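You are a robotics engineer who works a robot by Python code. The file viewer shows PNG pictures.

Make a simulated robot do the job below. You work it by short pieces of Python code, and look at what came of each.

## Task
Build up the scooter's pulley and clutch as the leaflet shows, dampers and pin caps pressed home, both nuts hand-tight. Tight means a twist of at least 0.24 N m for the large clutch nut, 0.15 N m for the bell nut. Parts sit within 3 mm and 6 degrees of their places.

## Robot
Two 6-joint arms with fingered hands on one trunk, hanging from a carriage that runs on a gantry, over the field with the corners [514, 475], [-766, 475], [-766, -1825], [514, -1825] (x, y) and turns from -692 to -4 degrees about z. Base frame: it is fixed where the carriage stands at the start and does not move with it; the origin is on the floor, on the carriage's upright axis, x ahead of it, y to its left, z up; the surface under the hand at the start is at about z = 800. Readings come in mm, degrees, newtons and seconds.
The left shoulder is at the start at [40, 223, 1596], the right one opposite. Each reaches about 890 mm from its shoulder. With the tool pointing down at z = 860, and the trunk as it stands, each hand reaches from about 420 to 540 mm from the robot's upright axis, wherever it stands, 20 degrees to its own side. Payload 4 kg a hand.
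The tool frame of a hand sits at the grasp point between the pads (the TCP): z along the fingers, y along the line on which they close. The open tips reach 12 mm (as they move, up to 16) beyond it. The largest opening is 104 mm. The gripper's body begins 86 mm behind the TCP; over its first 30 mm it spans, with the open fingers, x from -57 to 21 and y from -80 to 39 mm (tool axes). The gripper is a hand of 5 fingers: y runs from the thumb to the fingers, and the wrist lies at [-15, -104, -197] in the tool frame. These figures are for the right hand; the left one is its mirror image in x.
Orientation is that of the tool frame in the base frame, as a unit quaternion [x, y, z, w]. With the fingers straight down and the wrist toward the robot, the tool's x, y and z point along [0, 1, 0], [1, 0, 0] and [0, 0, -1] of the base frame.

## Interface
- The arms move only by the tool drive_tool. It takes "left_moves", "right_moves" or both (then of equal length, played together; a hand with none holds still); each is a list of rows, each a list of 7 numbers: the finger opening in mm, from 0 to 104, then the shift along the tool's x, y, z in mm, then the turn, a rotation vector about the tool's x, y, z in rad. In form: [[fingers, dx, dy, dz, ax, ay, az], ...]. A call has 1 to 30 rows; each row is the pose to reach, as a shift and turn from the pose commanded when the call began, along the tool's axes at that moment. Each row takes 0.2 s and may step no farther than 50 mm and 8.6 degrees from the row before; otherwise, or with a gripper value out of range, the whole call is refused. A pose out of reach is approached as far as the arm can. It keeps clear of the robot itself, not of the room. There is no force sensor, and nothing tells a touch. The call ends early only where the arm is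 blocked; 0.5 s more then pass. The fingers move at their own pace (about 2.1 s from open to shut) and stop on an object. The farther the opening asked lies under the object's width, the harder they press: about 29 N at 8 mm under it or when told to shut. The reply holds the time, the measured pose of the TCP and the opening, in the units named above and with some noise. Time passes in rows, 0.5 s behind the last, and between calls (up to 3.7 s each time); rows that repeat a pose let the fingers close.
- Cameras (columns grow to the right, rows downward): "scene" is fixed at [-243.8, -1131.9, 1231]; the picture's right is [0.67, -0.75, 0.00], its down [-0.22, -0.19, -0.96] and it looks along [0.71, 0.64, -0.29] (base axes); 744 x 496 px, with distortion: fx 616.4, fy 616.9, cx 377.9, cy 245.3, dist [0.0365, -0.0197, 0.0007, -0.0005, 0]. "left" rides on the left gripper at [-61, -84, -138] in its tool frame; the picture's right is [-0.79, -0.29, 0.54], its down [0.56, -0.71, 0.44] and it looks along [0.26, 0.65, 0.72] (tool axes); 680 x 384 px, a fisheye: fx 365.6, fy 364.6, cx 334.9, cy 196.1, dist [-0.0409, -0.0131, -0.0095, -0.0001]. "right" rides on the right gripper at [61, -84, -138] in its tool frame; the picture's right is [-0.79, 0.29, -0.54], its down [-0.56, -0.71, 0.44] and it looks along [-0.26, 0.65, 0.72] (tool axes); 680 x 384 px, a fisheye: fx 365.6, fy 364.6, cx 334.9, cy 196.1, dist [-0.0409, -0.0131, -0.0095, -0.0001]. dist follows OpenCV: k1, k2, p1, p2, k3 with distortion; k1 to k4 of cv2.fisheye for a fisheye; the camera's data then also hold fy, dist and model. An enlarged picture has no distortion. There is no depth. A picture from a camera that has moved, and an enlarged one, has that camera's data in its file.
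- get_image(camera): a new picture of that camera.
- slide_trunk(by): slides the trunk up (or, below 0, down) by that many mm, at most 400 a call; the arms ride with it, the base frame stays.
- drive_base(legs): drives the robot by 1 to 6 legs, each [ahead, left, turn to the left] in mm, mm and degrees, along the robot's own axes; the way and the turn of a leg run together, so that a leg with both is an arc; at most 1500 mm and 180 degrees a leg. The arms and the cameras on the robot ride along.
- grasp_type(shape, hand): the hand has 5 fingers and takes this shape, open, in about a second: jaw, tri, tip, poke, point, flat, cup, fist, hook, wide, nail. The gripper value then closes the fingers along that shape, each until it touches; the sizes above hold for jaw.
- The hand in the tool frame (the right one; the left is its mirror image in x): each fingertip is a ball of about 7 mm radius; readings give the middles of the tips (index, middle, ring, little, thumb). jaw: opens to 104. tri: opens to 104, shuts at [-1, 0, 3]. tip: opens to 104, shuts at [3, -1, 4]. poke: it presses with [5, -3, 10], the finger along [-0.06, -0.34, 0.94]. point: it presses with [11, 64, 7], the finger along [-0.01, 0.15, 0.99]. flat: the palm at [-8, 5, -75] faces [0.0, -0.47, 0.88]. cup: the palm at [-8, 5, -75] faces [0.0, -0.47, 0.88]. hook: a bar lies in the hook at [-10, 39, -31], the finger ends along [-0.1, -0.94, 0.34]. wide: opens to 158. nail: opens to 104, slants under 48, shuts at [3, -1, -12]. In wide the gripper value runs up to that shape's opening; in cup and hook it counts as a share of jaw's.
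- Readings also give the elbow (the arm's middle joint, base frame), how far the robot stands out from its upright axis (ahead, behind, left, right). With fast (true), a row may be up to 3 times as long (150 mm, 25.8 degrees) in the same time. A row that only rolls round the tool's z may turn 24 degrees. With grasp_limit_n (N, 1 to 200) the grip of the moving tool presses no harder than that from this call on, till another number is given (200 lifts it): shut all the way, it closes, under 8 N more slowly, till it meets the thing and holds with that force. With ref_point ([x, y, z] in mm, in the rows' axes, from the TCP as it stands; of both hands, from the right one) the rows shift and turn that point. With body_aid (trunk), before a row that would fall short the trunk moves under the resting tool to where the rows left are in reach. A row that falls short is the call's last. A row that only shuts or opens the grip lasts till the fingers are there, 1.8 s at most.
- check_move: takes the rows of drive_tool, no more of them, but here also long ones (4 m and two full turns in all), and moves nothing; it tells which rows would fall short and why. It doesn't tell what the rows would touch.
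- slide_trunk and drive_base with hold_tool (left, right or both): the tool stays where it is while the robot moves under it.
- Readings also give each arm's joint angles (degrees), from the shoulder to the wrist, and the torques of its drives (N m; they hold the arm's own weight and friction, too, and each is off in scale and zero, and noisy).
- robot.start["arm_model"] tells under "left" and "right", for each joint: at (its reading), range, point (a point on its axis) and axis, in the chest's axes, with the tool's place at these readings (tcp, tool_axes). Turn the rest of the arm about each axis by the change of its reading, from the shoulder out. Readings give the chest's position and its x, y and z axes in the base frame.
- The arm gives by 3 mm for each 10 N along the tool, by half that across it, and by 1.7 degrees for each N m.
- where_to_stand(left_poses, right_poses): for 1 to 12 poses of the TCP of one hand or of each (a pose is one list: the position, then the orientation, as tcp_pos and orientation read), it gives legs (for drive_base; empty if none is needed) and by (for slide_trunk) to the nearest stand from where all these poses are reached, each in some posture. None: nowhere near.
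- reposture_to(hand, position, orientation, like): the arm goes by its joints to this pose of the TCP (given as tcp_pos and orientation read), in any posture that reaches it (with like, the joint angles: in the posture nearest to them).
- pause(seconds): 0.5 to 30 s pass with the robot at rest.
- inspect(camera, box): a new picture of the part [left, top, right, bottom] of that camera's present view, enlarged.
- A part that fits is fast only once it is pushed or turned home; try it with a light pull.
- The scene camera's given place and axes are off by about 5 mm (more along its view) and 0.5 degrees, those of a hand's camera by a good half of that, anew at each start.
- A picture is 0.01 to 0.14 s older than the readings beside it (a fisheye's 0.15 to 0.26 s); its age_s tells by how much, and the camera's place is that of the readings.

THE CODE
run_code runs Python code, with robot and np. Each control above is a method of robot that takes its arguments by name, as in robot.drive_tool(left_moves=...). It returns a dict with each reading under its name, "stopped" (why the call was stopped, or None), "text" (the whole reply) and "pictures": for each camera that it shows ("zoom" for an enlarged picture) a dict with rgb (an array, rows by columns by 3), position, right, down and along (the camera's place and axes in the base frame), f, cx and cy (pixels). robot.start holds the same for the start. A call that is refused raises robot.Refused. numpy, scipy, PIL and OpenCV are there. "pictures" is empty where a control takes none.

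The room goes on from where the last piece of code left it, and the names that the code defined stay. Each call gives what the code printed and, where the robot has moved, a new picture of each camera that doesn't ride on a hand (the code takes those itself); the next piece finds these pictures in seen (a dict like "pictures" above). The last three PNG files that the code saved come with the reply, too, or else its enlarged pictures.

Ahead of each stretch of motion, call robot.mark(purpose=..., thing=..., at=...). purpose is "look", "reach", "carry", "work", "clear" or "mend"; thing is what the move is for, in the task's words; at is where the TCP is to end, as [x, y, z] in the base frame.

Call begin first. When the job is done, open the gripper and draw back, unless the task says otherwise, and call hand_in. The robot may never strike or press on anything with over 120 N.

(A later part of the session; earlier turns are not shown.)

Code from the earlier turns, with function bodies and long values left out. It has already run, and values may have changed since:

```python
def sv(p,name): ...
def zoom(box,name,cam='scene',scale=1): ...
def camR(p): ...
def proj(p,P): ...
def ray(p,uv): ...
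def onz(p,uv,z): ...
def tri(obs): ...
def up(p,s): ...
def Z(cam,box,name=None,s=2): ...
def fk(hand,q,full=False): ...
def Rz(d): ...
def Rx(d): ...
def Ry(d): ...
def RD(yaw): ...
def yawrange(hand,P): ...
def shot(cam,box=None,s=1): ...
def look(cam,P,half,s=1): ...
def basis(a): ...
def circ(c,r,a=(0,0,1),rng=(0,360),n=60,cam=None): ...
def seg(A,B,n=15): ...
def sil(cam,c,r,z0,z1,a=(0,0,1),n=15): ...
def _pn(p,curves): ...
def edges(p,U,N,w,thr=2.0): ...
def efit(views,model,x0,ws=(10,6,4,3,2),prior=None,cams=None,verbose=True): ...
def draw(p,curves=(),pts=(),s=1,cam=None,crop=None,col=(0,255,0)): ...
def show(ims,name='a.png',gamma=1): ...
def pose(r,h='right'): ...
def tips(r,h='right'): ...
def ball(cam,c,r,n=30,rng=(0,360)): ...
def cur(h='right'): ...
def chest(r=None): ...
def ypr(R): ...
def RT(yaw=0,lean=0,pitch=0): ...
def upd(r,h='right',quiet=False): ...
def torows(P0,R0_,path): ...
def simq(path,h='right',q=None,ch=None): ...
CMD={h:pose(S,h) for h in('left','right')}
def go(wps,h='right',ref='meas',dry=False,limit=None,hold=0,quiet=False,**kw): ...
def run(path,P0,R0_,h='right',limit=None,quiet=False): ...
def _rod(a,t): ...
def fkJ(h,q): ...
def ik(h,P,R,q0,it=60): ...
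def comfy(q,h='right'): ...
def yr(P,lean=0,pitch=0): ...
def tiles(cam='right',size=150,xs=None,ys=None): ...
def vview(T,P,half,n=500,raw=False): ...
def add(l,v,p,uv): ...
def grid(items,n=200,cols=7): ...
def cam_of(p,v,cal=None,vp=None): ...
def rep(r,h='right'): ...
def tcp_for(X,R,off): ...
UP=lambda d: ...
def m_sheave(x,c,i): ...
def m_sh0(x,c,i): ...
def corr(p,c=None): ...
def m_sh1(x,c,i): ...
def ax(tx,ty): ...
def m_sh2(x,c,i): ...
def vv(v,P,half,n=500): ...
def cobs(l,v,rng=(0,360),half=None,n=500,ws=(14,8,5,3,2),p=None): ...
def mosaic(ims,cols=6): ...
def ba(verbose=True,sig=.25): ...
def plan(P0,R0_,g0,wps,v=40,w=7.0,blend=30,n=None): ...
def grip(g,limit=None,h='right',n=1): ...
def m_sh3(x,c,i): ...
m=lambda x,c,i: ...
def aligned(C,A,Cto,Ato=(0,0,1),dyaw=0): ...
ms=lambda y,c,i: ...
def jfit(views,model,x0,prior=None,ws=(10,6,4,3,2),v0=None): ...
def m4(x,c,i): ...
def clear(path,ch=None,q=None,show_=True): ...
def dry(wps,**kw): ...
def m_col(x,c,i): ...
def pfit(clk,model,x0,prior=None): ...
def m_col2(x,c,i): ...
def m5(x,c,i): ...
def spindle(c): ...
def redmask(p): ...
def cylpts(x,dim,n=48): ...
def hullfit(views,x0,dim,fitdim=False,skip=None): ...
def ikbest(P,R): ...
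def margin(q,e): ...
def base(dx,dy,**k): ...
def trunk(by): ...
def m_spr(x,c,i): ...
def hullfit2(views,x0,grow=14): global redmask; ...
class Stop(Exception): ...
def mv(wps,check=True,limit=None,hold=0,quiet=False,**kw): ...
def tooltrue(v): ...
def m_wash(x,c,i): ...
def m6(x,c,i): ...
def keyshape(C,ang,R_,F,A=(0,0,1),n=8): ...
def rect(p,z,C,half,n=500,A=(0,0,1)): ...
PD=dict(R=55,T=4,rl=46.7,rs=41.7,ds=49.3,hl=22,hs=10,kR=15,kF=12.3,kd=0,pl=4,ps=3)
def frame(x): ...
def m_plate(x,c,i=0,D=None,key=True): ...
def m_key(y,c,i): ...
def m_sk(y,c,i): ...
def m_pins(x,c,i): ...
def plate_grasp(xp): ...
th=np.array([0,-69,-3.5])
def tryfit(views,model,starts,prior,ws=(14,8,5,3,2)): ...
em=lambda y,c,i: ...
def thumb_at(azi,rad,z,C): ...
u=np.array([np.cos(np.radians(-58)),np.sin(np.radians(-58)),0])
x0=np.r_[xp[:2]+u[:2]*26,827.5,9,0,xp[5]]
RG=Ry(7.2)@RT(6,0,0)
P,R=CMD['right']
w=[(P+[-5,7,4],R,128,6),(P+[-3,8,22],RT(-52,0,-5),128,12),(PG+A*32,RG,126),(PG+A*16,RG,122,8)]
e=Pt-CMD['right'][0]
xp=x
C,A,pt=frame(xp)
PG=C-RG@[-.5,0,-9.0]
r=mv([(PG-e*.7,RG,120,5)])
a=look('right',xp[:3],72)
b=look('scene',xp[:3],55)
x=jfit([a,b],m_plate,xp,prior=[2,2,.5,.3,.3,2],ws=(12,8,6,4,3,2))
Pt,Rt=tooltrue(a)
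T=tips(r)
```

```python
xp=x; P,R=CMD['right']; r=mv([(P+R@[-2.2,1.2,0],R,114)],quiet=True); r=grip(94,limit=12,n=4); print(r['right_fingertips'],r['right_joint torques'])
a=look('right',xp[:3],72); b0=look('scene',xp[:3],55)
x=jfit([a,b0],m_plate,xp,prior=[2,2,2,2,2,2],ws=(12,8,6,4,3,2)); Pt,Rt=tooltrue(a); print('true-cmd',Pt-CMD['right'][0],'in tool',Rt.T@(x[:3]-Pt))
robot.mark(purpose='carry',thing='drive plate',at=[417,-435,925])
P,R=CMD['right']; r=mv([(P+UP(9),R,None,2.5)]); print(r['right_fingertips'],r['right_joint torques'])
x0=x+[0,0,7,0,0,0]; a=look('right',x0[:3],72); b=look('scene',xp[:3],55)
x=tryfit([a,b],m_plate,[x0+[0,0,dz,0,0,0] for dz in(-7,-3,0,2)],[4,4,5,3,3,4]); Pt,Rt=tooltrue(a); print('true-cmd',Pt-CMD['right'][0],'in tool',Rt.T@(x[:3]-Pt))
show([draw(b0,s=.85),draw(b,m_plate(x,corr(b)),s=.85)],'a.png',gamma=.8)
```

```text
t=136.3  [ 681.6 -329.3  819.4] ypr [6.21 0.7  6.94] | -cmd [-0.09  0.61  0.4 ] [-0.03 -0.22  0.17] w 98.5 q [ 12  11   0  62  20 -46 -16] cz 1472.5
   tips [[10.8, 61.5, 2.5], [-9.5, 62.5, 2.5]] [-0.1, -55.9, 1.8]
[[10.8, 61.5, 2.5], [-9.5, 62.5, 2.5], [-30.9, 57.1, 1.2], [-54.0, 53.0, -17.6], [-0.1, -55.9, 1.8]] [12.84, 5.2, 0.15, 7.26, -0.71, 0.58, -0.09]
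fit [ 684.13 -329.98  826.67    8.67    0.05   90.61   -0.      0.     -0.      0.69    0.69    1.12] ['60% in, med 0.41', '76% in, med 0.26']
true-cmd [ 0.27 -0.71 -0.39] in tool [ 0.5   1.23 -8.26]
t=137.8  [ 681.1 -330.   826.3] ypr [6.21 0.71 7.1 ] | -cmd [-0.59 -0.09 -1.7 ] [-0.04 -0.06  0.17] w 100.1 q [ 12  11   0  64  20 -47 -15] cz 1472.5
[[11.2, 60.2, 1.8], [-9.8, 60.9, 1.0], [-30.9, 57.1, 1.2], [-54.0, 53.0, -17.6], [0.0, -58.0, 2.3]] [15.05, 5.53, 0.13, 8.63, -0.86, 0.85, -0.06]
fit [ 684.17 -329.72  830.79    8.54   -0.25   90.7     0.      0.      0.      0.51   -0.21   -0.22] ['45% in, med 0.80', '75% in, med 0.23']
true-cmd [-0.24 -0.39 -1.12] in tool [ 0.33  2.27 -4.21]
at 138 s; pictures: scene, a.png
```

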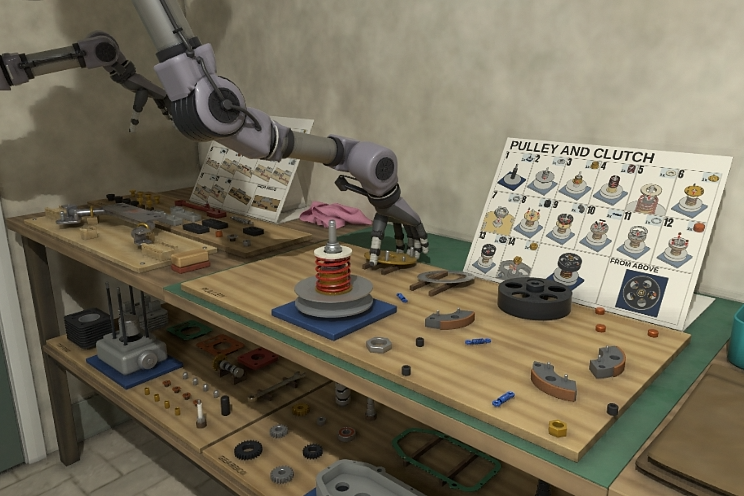

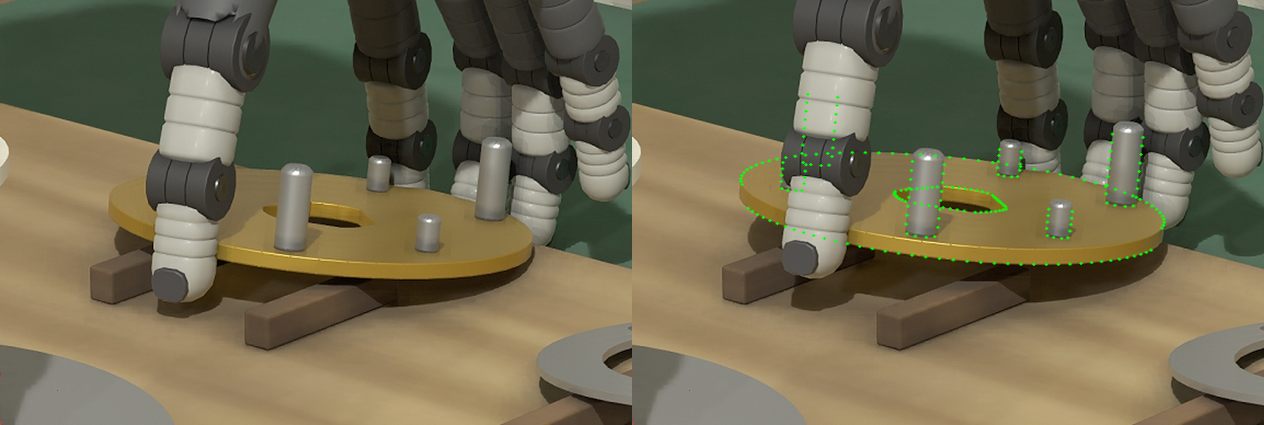

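```python
r=upd(robot.pause(seconds=1.0)); print(r['right_fingertips'],r['right_joint torques'])
a=look('right',x[:3],72); b=look('scene',xp[:3],55)
x=tryfit([a,b],m_plate,[x+[0,0,dz,0,0,0] for dz in(-4,-2,0)],[4,4,5,3,3,4]); Pt,Rt=tooltrue(a); print('true-cmd',Pt-CMD['right'][0],'in tool',Rt.T@(x[:3]-Pt))
show([draw(b,s=.85)],'a.png',gamma=.8)
```

```text
t=138.8  [ 681.2 -330.1  826.2] ypr [6.21 0.71 7.1 ] | -cmd [-0.49 -0.19 -1.8 ] [-0.04 -0.06  0.17] w 100.7 q [ 12  11   0  64  20 -47 -15] cz 1472.5
[[11.2, 60.2, 1.8], [-10.4, 61.3, 3.3], [-30.9, 57.1, 1.2], [-54.0, 53.0, -17.6], [0.0, -58.0, 2.3]] [14.24, 5.31, -0.03, 8.27, -0.92, 0.79, -0.06]
fit [ 684.18 -329.23  830.5     8.32   -0.47   90.21    0.      0.      0.      0.56   -0.18   -0.16] ['42% in, med 0.93', '76% in, med 0.24']
true-cmd [-0.09 -0.51 -1.26] in tool [ 0.95  2.21 -4.05]
at 139 s; pictures: scene, a.png
```

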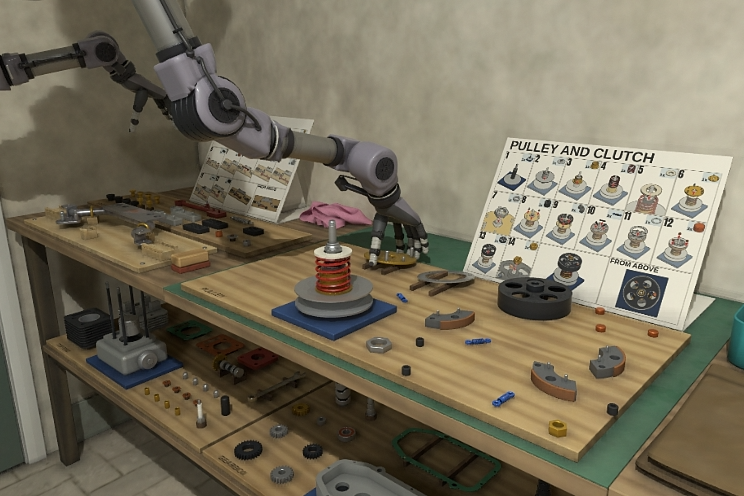

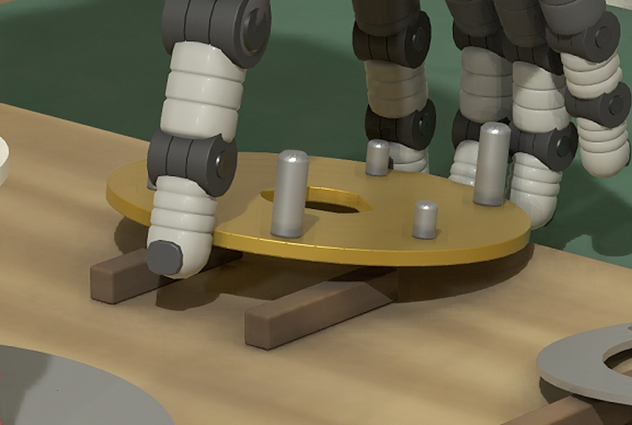

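```python
robot.mark(purpose='mend',thing='drive plate',at=[682,-330,819])
P,R=CMD['right']; r=mv([(P-UP(9.5),R,None,3)]); r=grip(88,limit=26,n=4); print(r['right_fingertips'],r['right_joint torques'])
a=look('right',xp[:3],72); b0=look('scene',xp[:3],55)
x=tryfit([a,b0],m_plate,[xp,xp+[1,0,0,0,0,0]],[2,2,2,2,2,2]); Pt,Rt=tooltrue(a); print('true-cmd',Pt-CMD['right'][0],'in tool',Rt.T@(x[:3]-Pt))
robot.mark(purpose='carry',thing='drive plate',at=[417,-435,925])
P,R=CMD['right']; r=mv([(P+UP(9.5),R,None,2.5)]); print(r['right_fingertips'],r['right_joint torques'])
x0=x+[0,0,6,0,0,0]; a=look('right',x0[:3],72); b=look('scene',xp[:3],55)
x=tryfit([a,b],m_plate,[x0+[0,0,dz,0,0,0] for dz in(-6,-3,0,2)],[4,4,5,3,3,4]); Pt,Rt=tooltrue(a); print('true-cmd',Pt-CMD['right'][0],'in tool',Rt.T@(x[:3]-Pt))
show([draw(b0,s=.85),draw(b,m_plate(x,corr(b)),s=.85)],'a.png',gamma=.8)
```

```text
t=140.1  [ 683.4 -329.5  820.8] ypr [6.21 0.71 7.1 ] | -cmd [1.71 0.41 2.3 ] [-0.04 -0.06  0.17] w 100.5 q [ 12  11   0  62  20 -46 -16] cz 1472.7
t=141.2  [ 683.8 -329.3  821.9] ypr [6.31 0.87 6.94] | -cmd [2.11 0.61 3.4 ] [ 0.14 -0.21  0.25] w 104.2 q [ 12  11   0  62  20 -46 -16] cz 1472.5
   tips [[11.4, 59.1, 3.0], [-10.2, 58.3, 4.2]] [-0.9, -57.4, 3.1]
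[[11.4, 59.1, 3.0], [-10.2, 58.3, 4.2], [-30.0, 52.4, 0.6], [-53.6, 49.9, -15.8], [-0.9, -57.4, 3.1]] [9.49, 5.32, -0.13, 4.92, -0.83, 0.3, -0.31]
fit [ 685.9  -329.5   826.09    8.66    0.1    90.37   -0.     -0.     -0.      0.05    0.26    0.39] ['43% in, med 0.70', '78% in, med 0.26']
true-cmd [2.16 0.33 3.02] in tool [-0.07  1.49 -4.78]
t=142.9  [ 688.4 -330.8  835.8] ypr [6.14 0.66 7.68] | -cmd [ 6.71 -0.89  7.8 ] [-0.15  0.51  0.1 ] w 87.7 q [ 12  11   0  65  19 -49 -15] cz 1472.1
[[10.6, 46.2, 5.2], [-11.0, 48.6, 3.5], [-30.2, 43.9, 0.4], [-52.3, 43.7, -12.5], [0.2, -30.5, 6.6]] [4.42, 4.45, -0.45, 2.26, -0.58, -0.77, -0.28]
fit [ 687.09 -329.55  827.47    9.29    0.43   90.02    0.      0.      0.      0.4    -0.09    0.06] ['17% in, med 1.05', '20% in, med 0.87']
true-cmd [ 7.01 -1.13  7.99] in tool [ 1.56 -0.28  8.65]
at 143 s; pictures: scene, a.png
```

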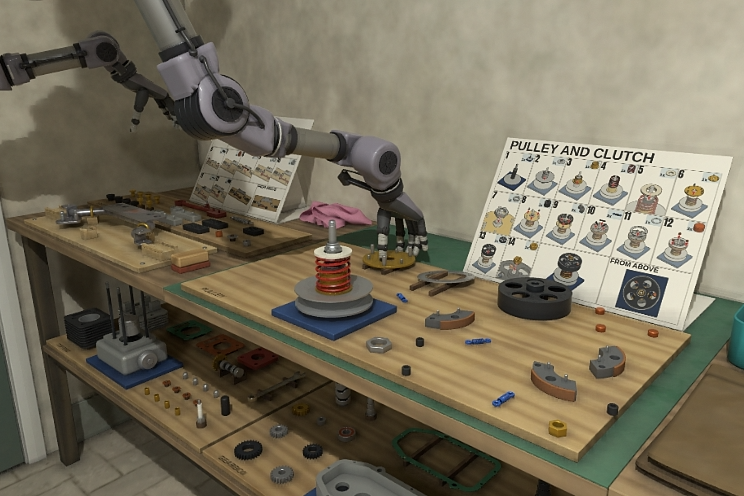

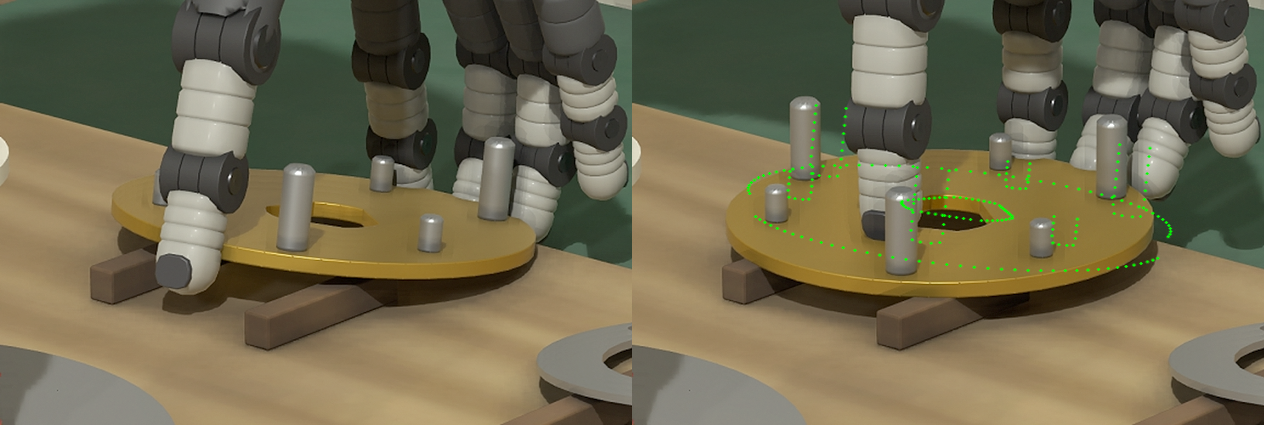

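```python
robot.mark(purpose='mend',thing='drive plate',at=[682,-330,819])
P,R=CMD['right']; r=mv([(P+[3,0,14],R,88,7),(P+[3,0,26],R,100,7)],limit=12,quiet=True); r=grip(126); print(r['right_fingertips'])
a=look('right',xp[:3],72); b=look('scene',xp[:3],55)
x=tryfit([a,b],m_plate,[xp+[dx,dy,0,0,0,t] for dx in(-9,-5,-1) for dy,t in((0,0),(2,2),(-2,-2))],[5,5,3,5,3,4]); Pt,Rt=tooltrue(a); print('true-cmd',Pt-CMD['right'][0],'in tool',Rt.T@(x[:3]-Pt))
show([draw(a,m_plate(x,corr(a)),s=.65),draw(b,m_plate(x,corr(b)),s=.85)],'a.png',gamma=.8)
```

```text
t=146.0  [ 683.8 -329.6  853.7] ypr [6.31 0.8  7.18] | -cmd [-0.89  0.31 -0.3 ] [0.04 0.03 0.25] w 123.1 q [ 10  12   0  71  19 -52 -13] cz 1471.1
   tips [[11.9, 69.6, -3.2], [-9.4, 70.2, -1.8]] [0.0, -70.3, -3.0]
[[11.9, 69.6, -3.2], [-9.4, 70.2, -1.8], [-32.2, 70.2, -6.5], [-57.2, 64.8, -25.3], [0.0, -70.3, -3.0]]
fit [ 672.69 -327.38  825.95    4.5     0.81   91.06   -0.      0.      0.      0.33   -0.07   -0.43] ['21% in, med 0.92', '38% in, med 0.82']
true-cmd [-0.95  0.18  0.23] in tool [ 3.14 -7.09 29.45]
at 146 s; pictures: scene, a.png
```

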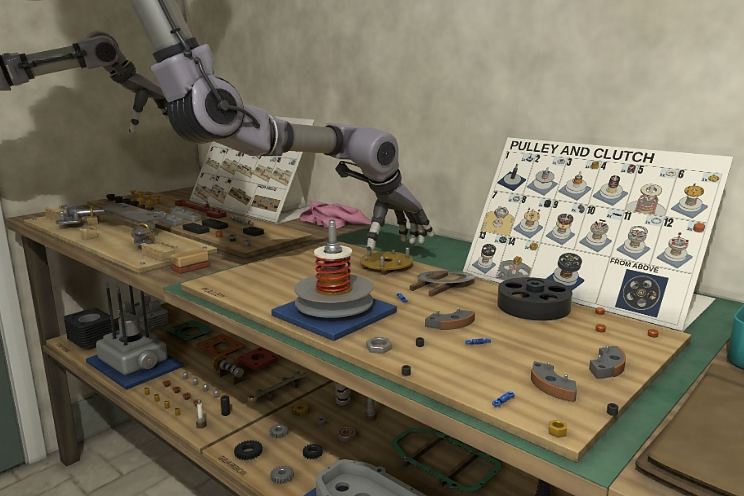

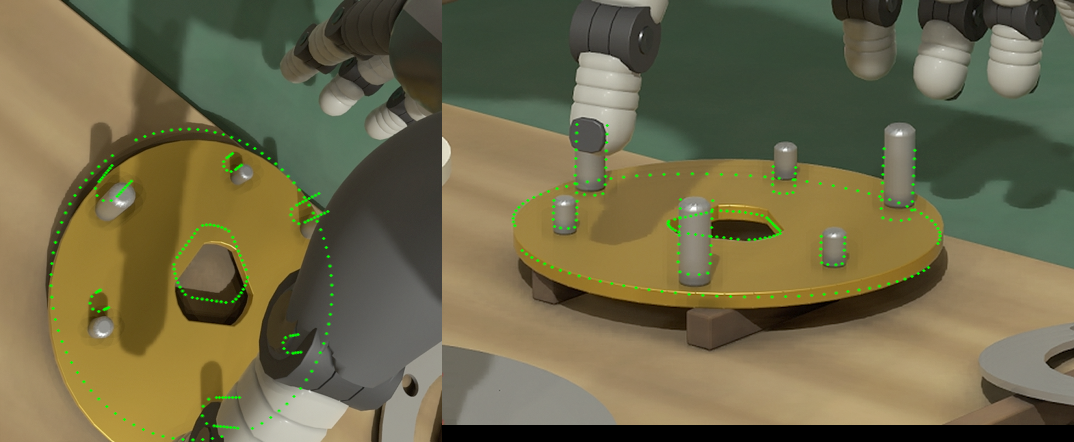

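```python
x=tryfit([a,b],m_plate,[np.array([X,Y,828.6,0,0,t]) for X in(662,666,670) for Y,t in((-333,91),(-330,91))],[5,5,3,2,2,4]); xp=x
Pt,Rt=tooltrue(a); e=Pt-CMD['right'][0]; print(e)
Rp=RT(2,0,-5); u=np.array([np.cos(np.radians(2)),np.sin(np.radians(2)),0])
Ps=np.r_[xp[:2],824]-u*66-Rp@th-e*.5; dist=682.5-xp[0]+66-60
w=[(Ps+UP(20),Rp,126,12),(Ps,Rp,126,6),(Ps+u*dist+UP(1),Rp,126,5)]; dry(w,blend=3); r=mv(w,blend=3)
x0=np.array([682.5,xp[1]+.5,826.6,8.6,0,xp[5]])
a=look('right',x0[:3],72); b=look('scene',x0[:3],55)
x=tryfit([a,b],m_plate,[x0+[dx,dy,0,0,0,t] for dx in(-3,1) for dy,t in((0,0),(2,2),(-2,-2))],[5,5,3,5,3,4]); Pt,Rt=tooltrue(a); print('true-cmd',Pt-CMD['right'][0],'in tool',Rt.T@(x[:3]-Pt))
show([draw(a,m_plate(x,corr(a)),s=.65),draw(b,m_plate(x,corr(b)),s=.85)],'a.png',gamma=.8)
```

```text
fit [ 667.78 -332.21  828.72    0.06    0.1    91.01    0.      0.     -0.      1.25   -0.13   -0.05] ['41% in, med 0.63', '89% in, med 0.24']
[-0.18 -0.58  0.47]
12 rows; ik err 0.0 q [  1.  11.  67.  19. -48. -12.] [  8.  12.  75.  20. -32.  -9.] step 8.0 {'table': (-6, 'tip')}
every row is in reach
t=148.9  [ 690.7 -330.2  828. ] ypr [ 2.2  -0.34 -4.94] | -cmd [-0.92  0.89  0.71] [-0.34  0.05  0.17] w 125.3 q [  6  11   0  67  19 -32 -12] cz 1471.1
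fit [ 682.48 -331.79  826.65    8.69    0.     89.44    0.      0.     -0.      0.37   -0.36   -0.49] ['41% in, med 0.60', '76% in, med 0.21']
true-cmd [-0.87  0.83  1.52] in tool [-1.21 -8.48  1.44]
at 149 s; pictures: scene, a.png
```

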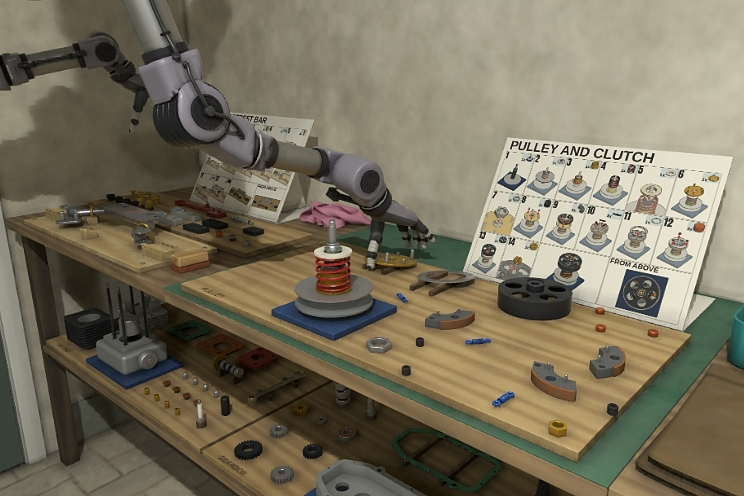

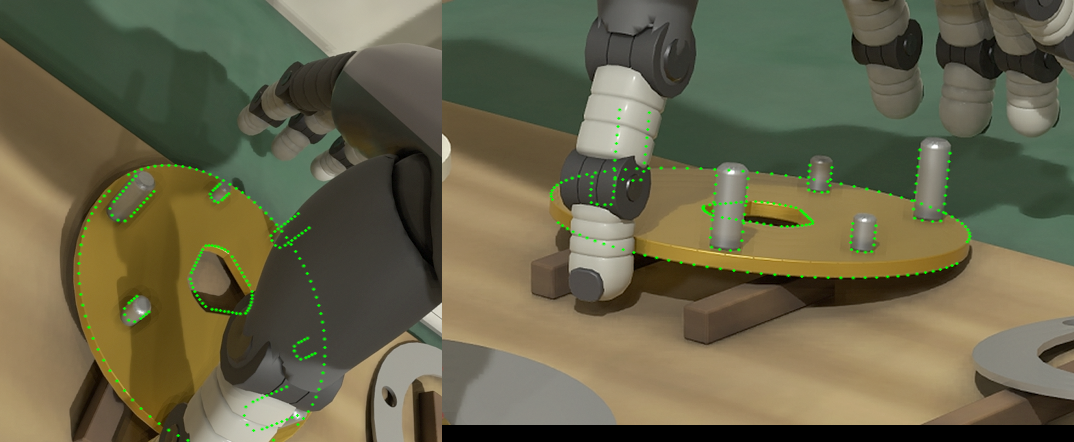

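```python
xp=x; C,A,pt=frame(xp); RG=Ry(6.5)@RT(5,0,0); PG=C-RG@[-.4,0.3,-9.0]
P,R=CMD['right']; w=[(P+[-5,0,-1],Ry(-3)@RT(3),126,5),(PG,RG,119)]; dry(w); r=mv(w,w=4)
a=look('right',xp[:3],72); b=look('scene',xp[:3],55)
x=jfit([a,b],m_plate,xp,prior=[2,2,.5,.3,.3,2],ws=(12,8,6,4,3,2)); Pt,Rt=tooltrue(a); o=Rt.T@(x[:3]-Pt); print('true-cmd',Pt-CMD['right'][0],'in tool',o); xp=x
P,R=CMD['right']; r=mv([(P+R@(o-[-.4,.3,-9]),R,114)],quiet=True); r=grip(94,limit=12,n=4); print(r['right_fingertips'],r['right_joint torques'])
a=look('right',xp[:3],72); b0=look('scene',xp[:3],55)
x=jfit([a,b0],m_plate,xp,prior=[2,2,2,2,2,2],ws=(12,8,6,4,3,2)); Pt,Rt=tooltrue(a); print('true-cmd',Pt-CMD['right'][0],'in tool',Rt.T@(x[:3]-Pt))
robot.mark(purpose='carry',thing='drive plate',at=[417,-435,925])
P,R=CMD['right']; r=mv([(P+UP(11),R,None,2.5)]); print(r['right_fingertips'],r['right_joint torques'])
x0=x+[0,0,6,0,0,0]; a=look('right',x0[:3],72); b=look('scene',xp[:3],55)
x=tryfit([a,b],m_plate,[x0+[0,0,dz,0,0,0] for dz in(-6,-2,0,2,4)],[4,4,5,3,3,4]); Pt,Rt=tooltrue(a); print('true-cmd',Pt-CMD['right'][0],'in tool',Rt.T@(x[:3]-Pt))
show([draw(b0,s=.85),draw(b,m_plate(x,corr(b)),s=.85)],'a.png',gamma=.8)
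```

```text
5 rows; ik err 0.0 q [  6.  11.  62.  20. -44. -15.] [ 12.  11.  67.  20. -33. -12.] step 6.0 {'table': (-16, 'tip')}
every row is in reach
t=150.5  [ 681.4 -331.7  818.9] ypr [5.07 0.6  6.31] | -cmd [ 0.27 -0.28  1.15] [ 0.05 -0.17  0.03] w 119.7 q [ 12  11   0  62  20 -44 -15] cz 1471.1
fit [ 682.45 -332.18  826.79    8.65    0.02   89.29   -0.      0.     -0.      1.06    0.42    1.67] ['54% in, med 0.35', '76% in, med 0.24']
true-cmd [ 1.33 -1.81  0.24] in tool [ 1.13 -0.89 -8.74]
t=152.9  [ 679.8 -328.2  818.9] ypr [5.07 0.6  6.31] | -cmd [0.01 1.8  1.26] [ 0.05 -0.17  0.03] w 108.1 q [ 11  11   0  62  20 -44 -15] cz 1471.1
   tips [[11.3, 58.7, 3.4], [-10.3, 56.8, 3.3]] [-0.2, -58.5, 1.0]
[[11.3, 58.7, 3.4], [-10.3, 56.8, 3.3], [-31.1, 53.1, -0.4], [-54.7, 50.5, -15.9], [-0.2, -58.5, 1.0]] [11.51, 5.39, -0.27, 6.13, -0.88, 0.41, -0.13]
fit [ 680.93 -332.76  827.05    8.66    0.04   89.67   -0.      0.     -0.      1.54   -0.53    1.29] ['55% in, med 0.41', '81% in, med 0.27']
true-cmd [1.75 0.56 1.25] in tool [-3.17 -1.79 -8.04]
t=154.4  [ 679.  -328.8  828.1] ypr [5.23 0.53 6.23] | -cmd [-0.79  1.2  -0.54] [-0.02 -0.25  0.2 ] w 105.4 q [ 10  11   0  66  19 -46 -14] cz 1471.1
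[[11.0, 58.3, 2.9], [-10.3, 56.8, 3.3], [-30.1, 51.1, 0.6], [-54.7, 50.5, -15.9], [0.0, -60.3, 1.6]] [13.58, 5.64, -0.26, 8.4, -0.93, 0.77, -0.09]
fit [ 679.54 -331.85  833.34    8.04    2.42   89.97    0.      0.      0.      0.05   -0.4    -0.44] ['35% in, med 0.66', '36% in, med 0.82']
true-cmd [-0.71  1.47  0.  ] in tool [-3.3  -0.35 -4.72]
at 154 s; pictures: scene, a.png
```

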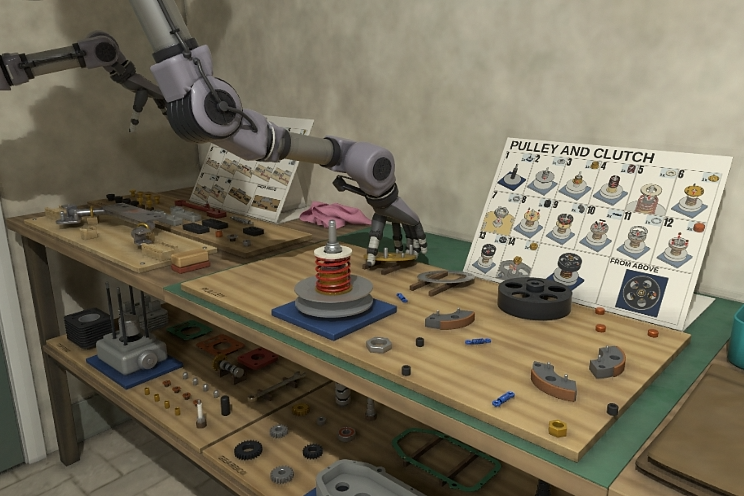

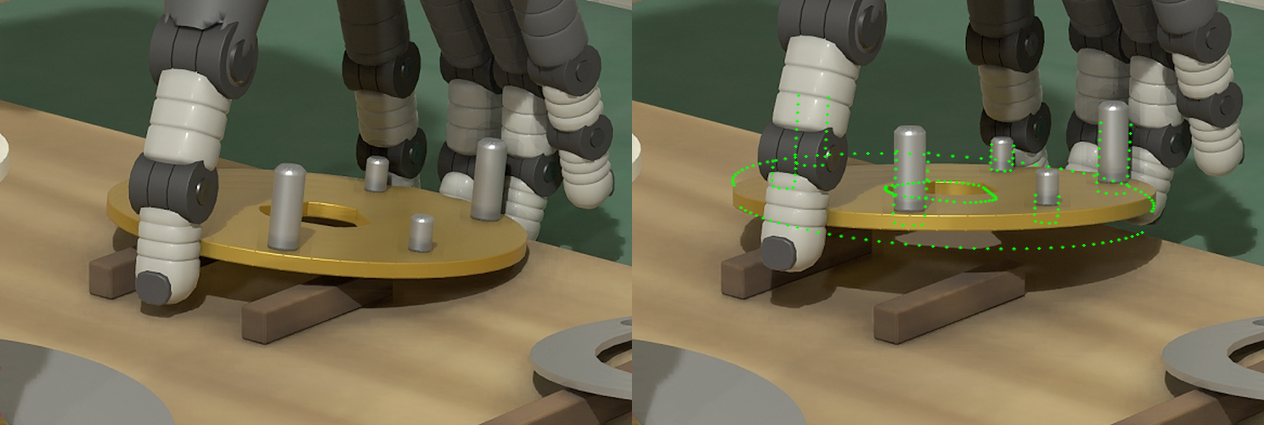

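```python
a.pop('vp',None); x=tryfit([a,b],m_plate,[np.array([680,-332,Z_,9,ty,90]) for Z_ in(834,836,838) for ty in(4,6.5,9)],[4,4,5,4,4,4]); Pt,Rt=tooltrue(a); print('in tool',Rt.T@(x[:3]-Pt))
r=upd(robot.pause(seconds=1.0)); print(r['right_fingertips'],r['right_joint torques'])
a=look('right',x[:3],72); b2=look('scene',xp[:3],55)
x=tryfit([a,b2],m_plate,[x+[0,0,dz,0,ty,0] for dz in(-2,0) for ty in(0,3)],[4,4,5,4,4,4]); Pt,Rt=tooltrue(a); print('in tool',Rt.T@(x[:3]-Pt))
show([draw(a,m_plate(x,corr(a)),s=.65),draw(b2,m_plate(x,corr(b2)),s=.85)],'a.png',gamma=.8)
```

```text
fit [ 679.56 -332.15  834.32    8.58    7.05   90.61    0.      0.     -0.      0.42   -0.38   -0.62] ['30% in, med 0.95', '76% in, med 0.28']
in tool [-3.3  -0.45 -5.34]
t=155.4  [ 679.3 -328.8  828.2] ypr [5.07 0.68 6.22] | -cmd [-0.49  1.2  -0.44] [ 0.13 -0.24  0.03] w 105.5 q [ 10  11   0  66  19 -46 -14] cz 1471.1
[[11.0, 58.3, 2.9], [-9.9, 58.2, 3.7], [-29.9, 52.4, 0.6], [-54.7, 50.5, -15.9], [0.2, -59.3, 1.0]] [13.63, 5.37, -0.46, 8.26, -0.86, 0.7, -0.15]
fit [ 680.39 -331.88  834.17    8.59   13.39   91.12   -0.      0.      0.      0.3    -0.03   -0.25] ['33% in, med 0.73', '77% in, med 0.30']
in tool [-2.84  0.21 -5.65]
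at 155 s; pictures: scene, a.png
```

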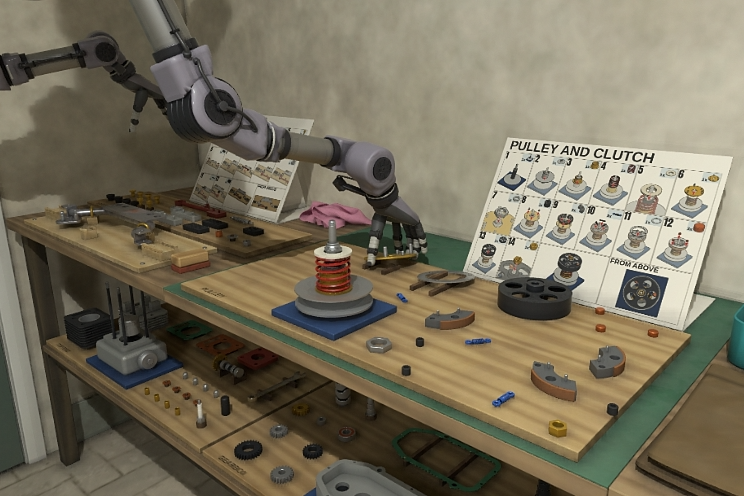

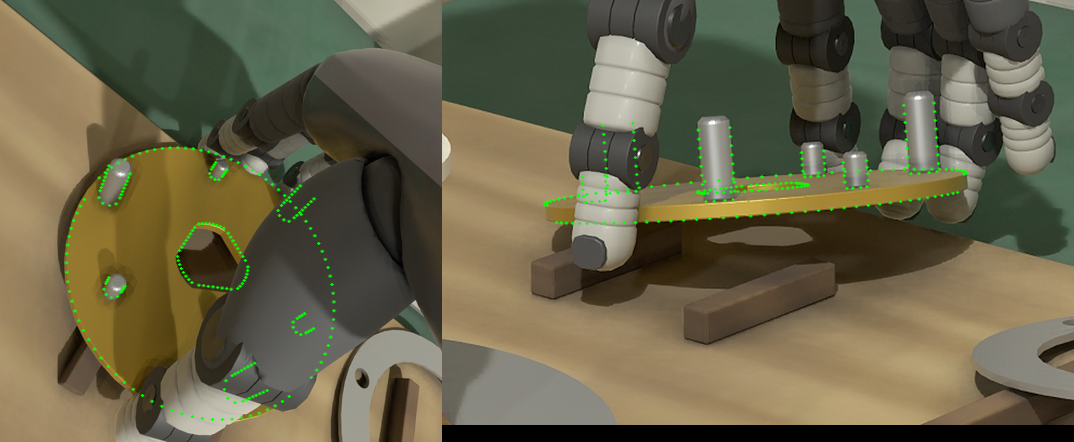

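```python
robot.mark(purpose='mend',thing='drive plate',at=[682,-330,819])
P,R=CMD['right']; r=mv([(P-UP(8),R,None,3)],quiet=True); r=grip(118); 
a=look('right',xp[:3],72); b=look('scene',xp[:3],55)
x=tryfit([a,b],m_plate,[np.array([X,Y,826.9,8.6,0,91]) for X in(678,681,684) for Y in(-335,-332,-329)],[5,5,3,4,4,4]); Pt,Rt=tooltrue(a); o=Rt.T@(x[:3]-Pt); print('true-cmd',Pt-CMD['right'][0],'in tool',o)
show([draw(a,m_plate(x,corr(a)),s=.65),draw(b,m_plate(x,corr(b)),s=.85)],'a.png',gamma=.8)
```

```text
t=158.2  [ 679.3 -329.4  821.4] ypr [5.14 0.52 6.22] | -cmd [-0.49  0.6   0.76] [-0.02 -0.25  0.11] w 117.4 q [ 11  11   0  63  19 -45 -14] cz 1471.1
   tips [[11.7, 64.9, -0.3], [-10.1, 66.7, -0.4]] [-0.4, -66.0, -1.6]
fit [ 679.89 -333.62  827.14    8.68    0.03   89.26   -0.      0.     -0.      0.39    0.05   -0.18] ['37% in, med 0.47', '74% in, med 0.22']
true-cmd [-0.46  0.26  1.1 ] in tool [-3.86 -0.38 -5.43]
at 158 s; pictures: scene, a.png
```

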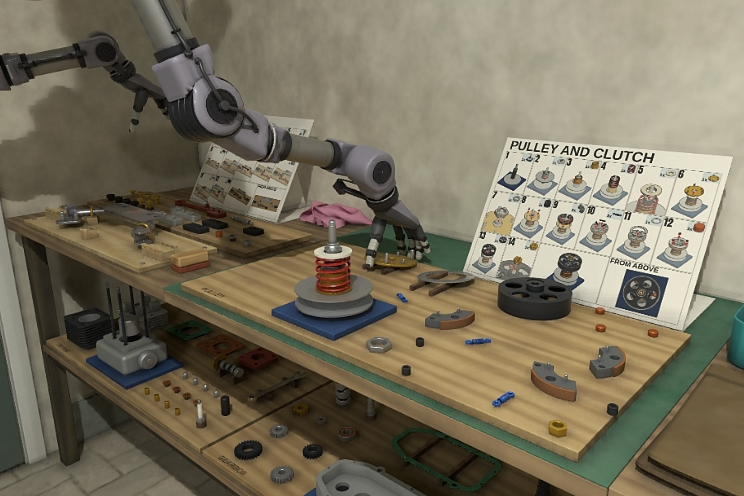

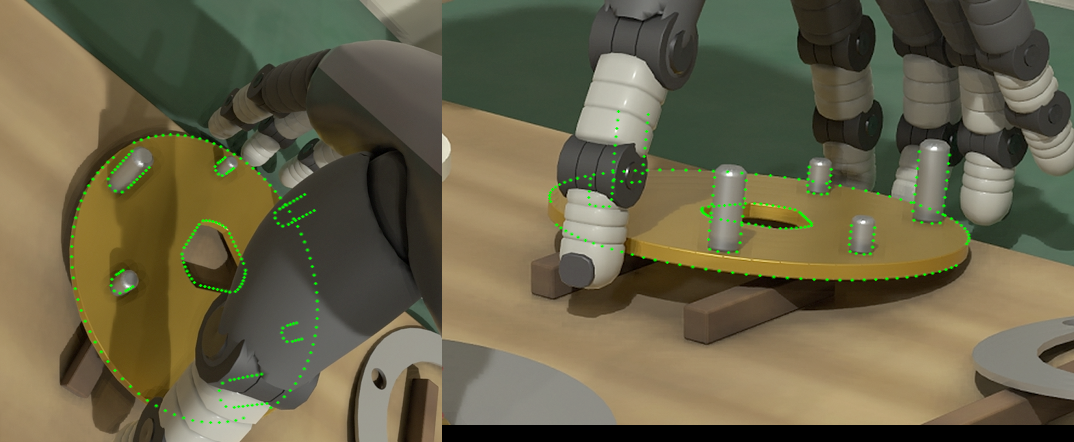

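```python
xp=x; P,R=CMD['right']; r=mv([(P+R@[-4.6,-.3,3.4],R,115,2.5)],quiet=True); r=grip(98,limit=8,n=5); print(r['right_fingertips'],r['right_joint torques'])
a=look('right',xp[:3],72); b0=look('scene',xp[:3],55)
x=jfit([a,b0],m_plate,xp,prior=[2,2,2,2,2,2],ws=(12,8,6,4,3,2)); Pt,Rt=tooltrue(a); print('true-cmd',Pt-CMD['right'][0],'in tool',Rt.T@(x[:3]-Pt))
robot.mark(purpose='carry',thing='drive plate',at=[417,-435,925])
P,R=CMD['right']; r=mv([(P+UP(12),R,None,2.5)]); print(r['right_fingertips'],r['right_joint torques'])
x0=x+[0,0,6,0,0,0]; a=look('right',x0[:3],72); b=look('scene',xp[:3],55)
x=tryfit([a,b],m_plate,[x0+[0,0,dz,0,ty,0] for dz in(-6,-2,1,4) for ty in(0,4)],[4,4,5,3,3,4]); Pt,Rt=tooltrue(a); print('true-cmd',Pt-CMD['right'][0],'in tool',Rt.T@(x[:3]-Pt))
show([draw(b0,s=.85),draw(b,m_plate(x,corr(b)),s=.85)],'a.png',gamma=.8)
```

```text
t=161.3  [ 680.3 -334.8  818.9] ypr [5.23 0.61 6.3 ] | -cmd [ 0.79 -0.19  1.65] [ 0.06 -0.17  0.19] w 98.1 q [ 12  12   0  62  20 -44 -15] cz 1471.1
   tips [[11.3, 59.9, 1.8], [-9.0, 57.7, 4.5]] [0.1, -61.4, 0.8]
[[11.3, 59.9, 1.8], [-9.0, 57.7, 4.5], [-30.9, 54.2, 0.4], [-54.5, 51.8, -16.0], [0.1, -61.4, 0.8]] [12.51, 4.64, -0.04, 6.28, -0.7, 0.61, -0.09]
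fit [ 680.7  -333.8   827.08    8.62    0.07   89.36   -0.      0.     -0.      1.52    0.43    1.28] ['60% in, med 0.45', '76% in, med 0.23']
true-cmd [ 1.73 -2.07  1.27] in tool [ 3.   -1.23 -8.45]
t=163.2  [ 680.  -335.   829.7] ypr [5.07 0.6  6.31] | -cmd [ 0.49 -0.39  0.45] [ 0.05 -0.17  0.03] w 95.6 q [ 11  12   0  65  20 -47 -14] cz 1471.1
[[10.7, 55.9, 3.8], [-10.0, 56.0, 4.7], [-28.9, 49.4, 0.1], [-53.3, 47.9, -14.6], [-0.2, -54.9, 3.0]] [10.61, 5.06, -0.09, 6.7, -0.87, 0.04, -0.11]
fit [ 680.62 -334.05  830.07    8.18    4.     91.43   -0.     -0.     -0.     -0.16   -0.14    0.02] ['27% in, med 0.77', '21% in, med 0.94']
true-cmd [ 0.5  -0.18  0.38] in tool [ 0.69  0.62 -0.5 ]
at 163 s; pictures: scene, a.png
```

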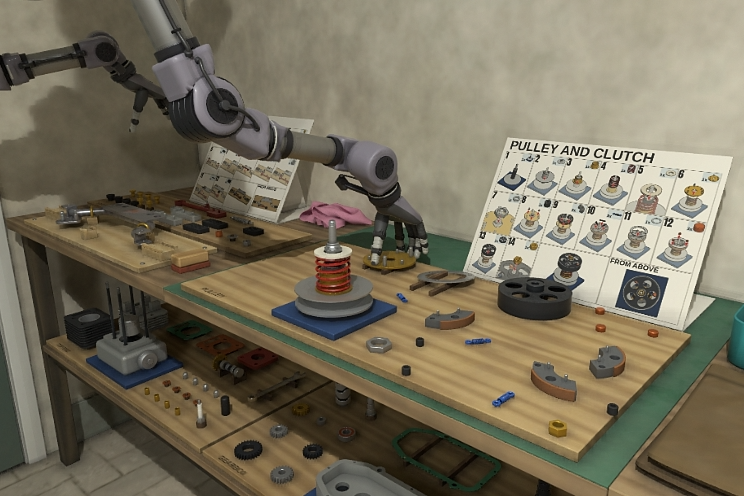

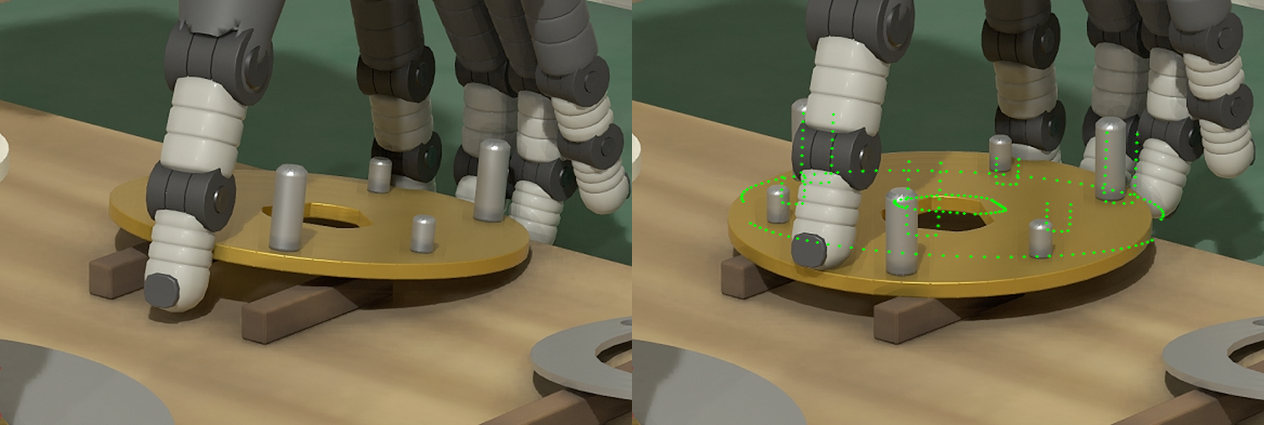

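```python
robot.mark(purpose='mend',thing='drive plate',at=[668,-334,824])
P,R=CMD['right']; r=mv([(P+[0,0,14],R,98,7),(P+[-10,0,34],RT(5,0,0),126,8)],limit=12,hold=1)
for bx,by in((90,-30),(110,-30),(100,-50)):
    print(bx,by,[int(margin(*ikbest(np.array(P_)-[bx,by,1471],R_))) for P_,R_ in(([668,-334,823],RT(5)),([417,-435,1000],RT(-48)),([417,-435,925],RT(-48)),([520,-380,1000],RT(-20)))])
r=base(-80,-65,hold_tool='right'); print(r['right_fingertips'])
a=look('right',xp[:3],72); b=look('scene',xp[:3],55)
x=tryfit([a,b],m_plate,[np.array([X,Y,Z_,t,0,90]) for X,Z_,t in((665,828.7,0),(669,828.7,0),(674,828,8.6)) for Y in(-336,-333)],[5,5,3,4,4,4]); Pt,Rt=tooltrue(a); o=Rt.T@(x[:3]-Pt); print('true-cmd',Pt-CMD['right'][0],'in tool',o)
show([draw(a,m_plate(x,corr(a)),s=1),draw(b,m_plate(x,corr(b)),s=.85)],'a.png',gamma=.8)
```

```text
t=165.3  [ 668.9 -334.9  863. ] ypr [ 5.19  0.16 -0.01] | -cmd [-0.61 -0.29 -0.25] [0.16 0.01 0.19] w 125.3 q [  3  14   0  79  21 -46 -11] cz 1471.1
90 -30 [22, 22, 35, 30]
110 -30 [24, 19, 34, 27]
100 -50 [23, 20, 31, 28]
base [178.8  29.1  -0.1] -> [104.9 -34.   -0. ]
t=168.3  [ 670.1 -334.4  862.9] ypr [ 5.19  0.16 -0.01] | -cmd [ 0.59  0.21 -0.35] [0.16 0.01 0.19] w 125.1 q [ 17   4   0  63  11 -43 -10] cz 1471.2
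[[12.4, 68.8, -2.9], [-9.9, 70.5, -2.0], [-32.7, 70.1, -5.6], [-55.7, 62.8, -24.5], [-0.1, -69.7, -3.5]]
fit [ 669.92 -335.29  828.61    9.51    0.07   90.35    0.      0.     -0.      0.17   -0.62   -1.35] ['44% in, med 0.98', '87% in, med 0.24']
true-cmd [0.27 0.73 1.05] in tool [-1.51 -0.01 35.69]
at 168 s; pictures: scene, a.png
```

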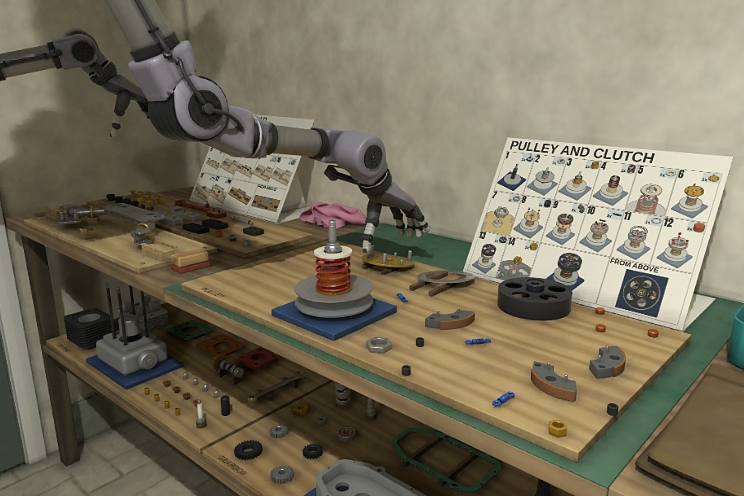

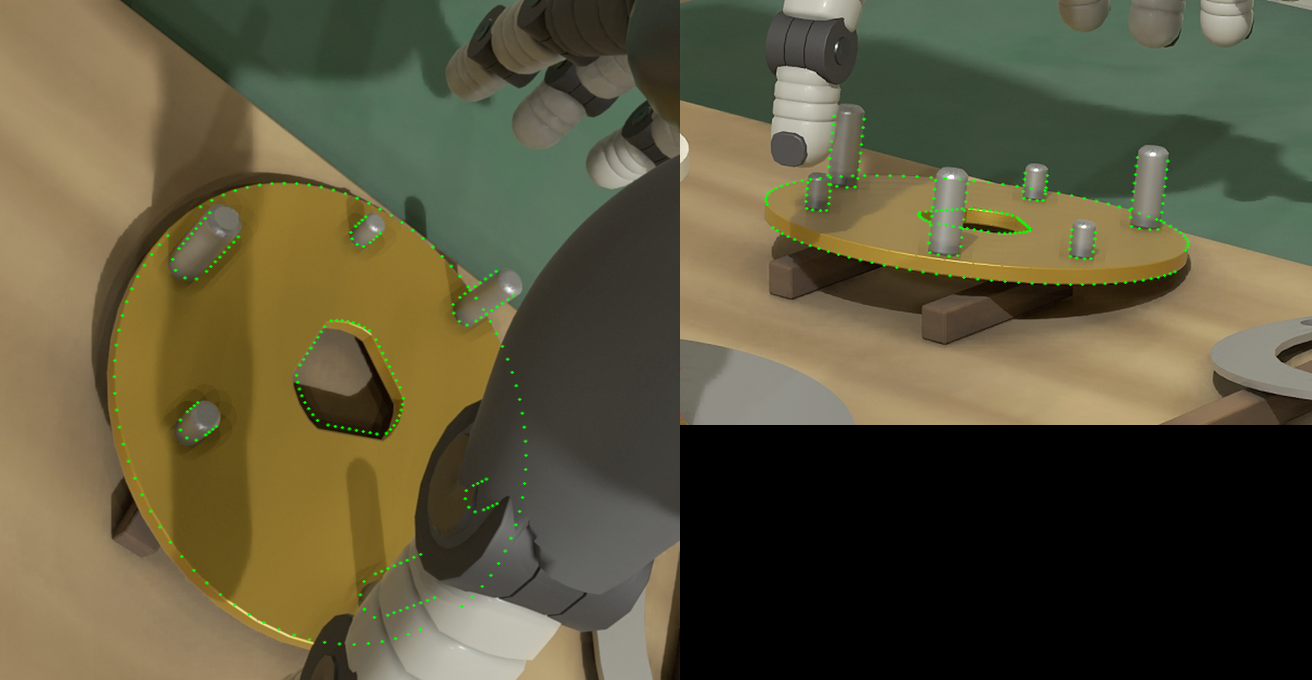

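```python
_mp=m_plate
def m_plate(x,c,i=0,D=None,key=True):
    o=_mp(x,c,i,D,key)
    if c['cam']!='scene':
        C,A,pt=frame(x); o[1]=circ(C,PD['R'],A,rng=(-60,60),cam=c,n=12); o+=keyshape(C,x[5]+PD['kd'],PD['kR'],PD['kF'],A,n=7)
    return o
a.pop('vp',None); xp=jfit([a,b],m_plate,x,ws=(12,8,6,4,3,2)); Pt,Rt=tooltrue(a); e=Pt-CMD['right'][0]; print(e)
Rp=RT(2,0,0); u=np.array([np.cos(np.radians(2)),np.sin(np.radians(2)),0])
Ps=np.r_[xp[:2],827]-u*66-Rp@th-e*.5; dist=683-xp[0]+66-59
r=mv([(Ps+UP(16),Rp,126,12),(Ps,Rp,126,6),(Ps+u*dist,RT(2,0,2),126,5)],blend=3,hold=1)
x0=np.array([683,xp[1]+.5,826.6,8.6,0,xp[5]])
a=look('right',x0[:3],72); b=look('scene',x0[:3],55)
xp=tryfit([a,b],m_plate,[x0+[dx,dy,0,0,0,t] for dx in(-3,1) for dy,t in((0,0),(2,2),(-2,-2))],[5,5,3,5,3,4]); Pt,Rt=tooltrue(a); e=Pt-CMD['right'][0]; print('true-cmd',e)
C,A,pt=frame(xp); RG=Ry(7.2)@RT(6,0,0); goal=np.array([1.0,.5,-6.3]); PG=C-RG@goal-e*.5
P,R=CMD['right']; r=mv([(P+[-4,0,-1],R,126,5),(PG,RG,117)],w=4)
a=look('right',xp[:3],72); b=look('scene',xp[:3],55)
x=jfit([a,b],m_plate,xp,prior=[2,2,.5,.3,.3,2],ws=(12,8,6,4,3,2)); Pt,Rt=tooltrue(a); o=Rt.T@(x[:3]-Pt); print('true-cmd',Pt-CMD['right'][0],'in tool',o); xp=x
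show([draw(a,m_plate(x,corr(a)),s=.8),draw(b,m_plate(x,corr(b)),s=.85)],'a.png',gamma=.8)
```

```text
fit [ 668.82 -336.23  829.1     9.51    0.09   90.35   -0.      0.     -0.      0.88    0.39    1.27] ['76% in, med 0.32', '88% in, med 0.21']
[ 1.52 -1.02 -0.92]
t=171.2  [ 692.8 -333.9  823.8] ypr [2.36 0.36 1.78] | -cmd [ 0.58  0.98 -0.16] [ 0.37 -0.21  0.35] w 123.4 q [ 28   3   0  39   9 -32  -9] cz 1471.2
fit [ 682.84 -335.71  827.06    8.7     0.11   87.88    0.      0.      0.      0.22   -1.23   -1.4 ] ['23% in, med 0.85', '75% in, med 0.21']
true-cmd [0.67 1.83 1.53]
t=172.8  [ 681.3 -336.7  819.2] ypr [6.32 1.05 7.25] | -cmd [-0.03  0.98 -0.89] [0.28 0.12 0.24] w 118.5 q [ 30   4   0  36  13 -37 -16] cz 1471.2
fit [ 683.2  -335.46  826.92    8.67    0.07   87.84   -0.      0.     -0.      0.21    0.75    0.57] ['66% in, med 0.31', '74% in, med 0.23']
true-cmd [-0.22  0.1  -1.5 ] in tool [ 2.02  1.24 -8.52]
at 173 s; pictures: scene, a.png
```

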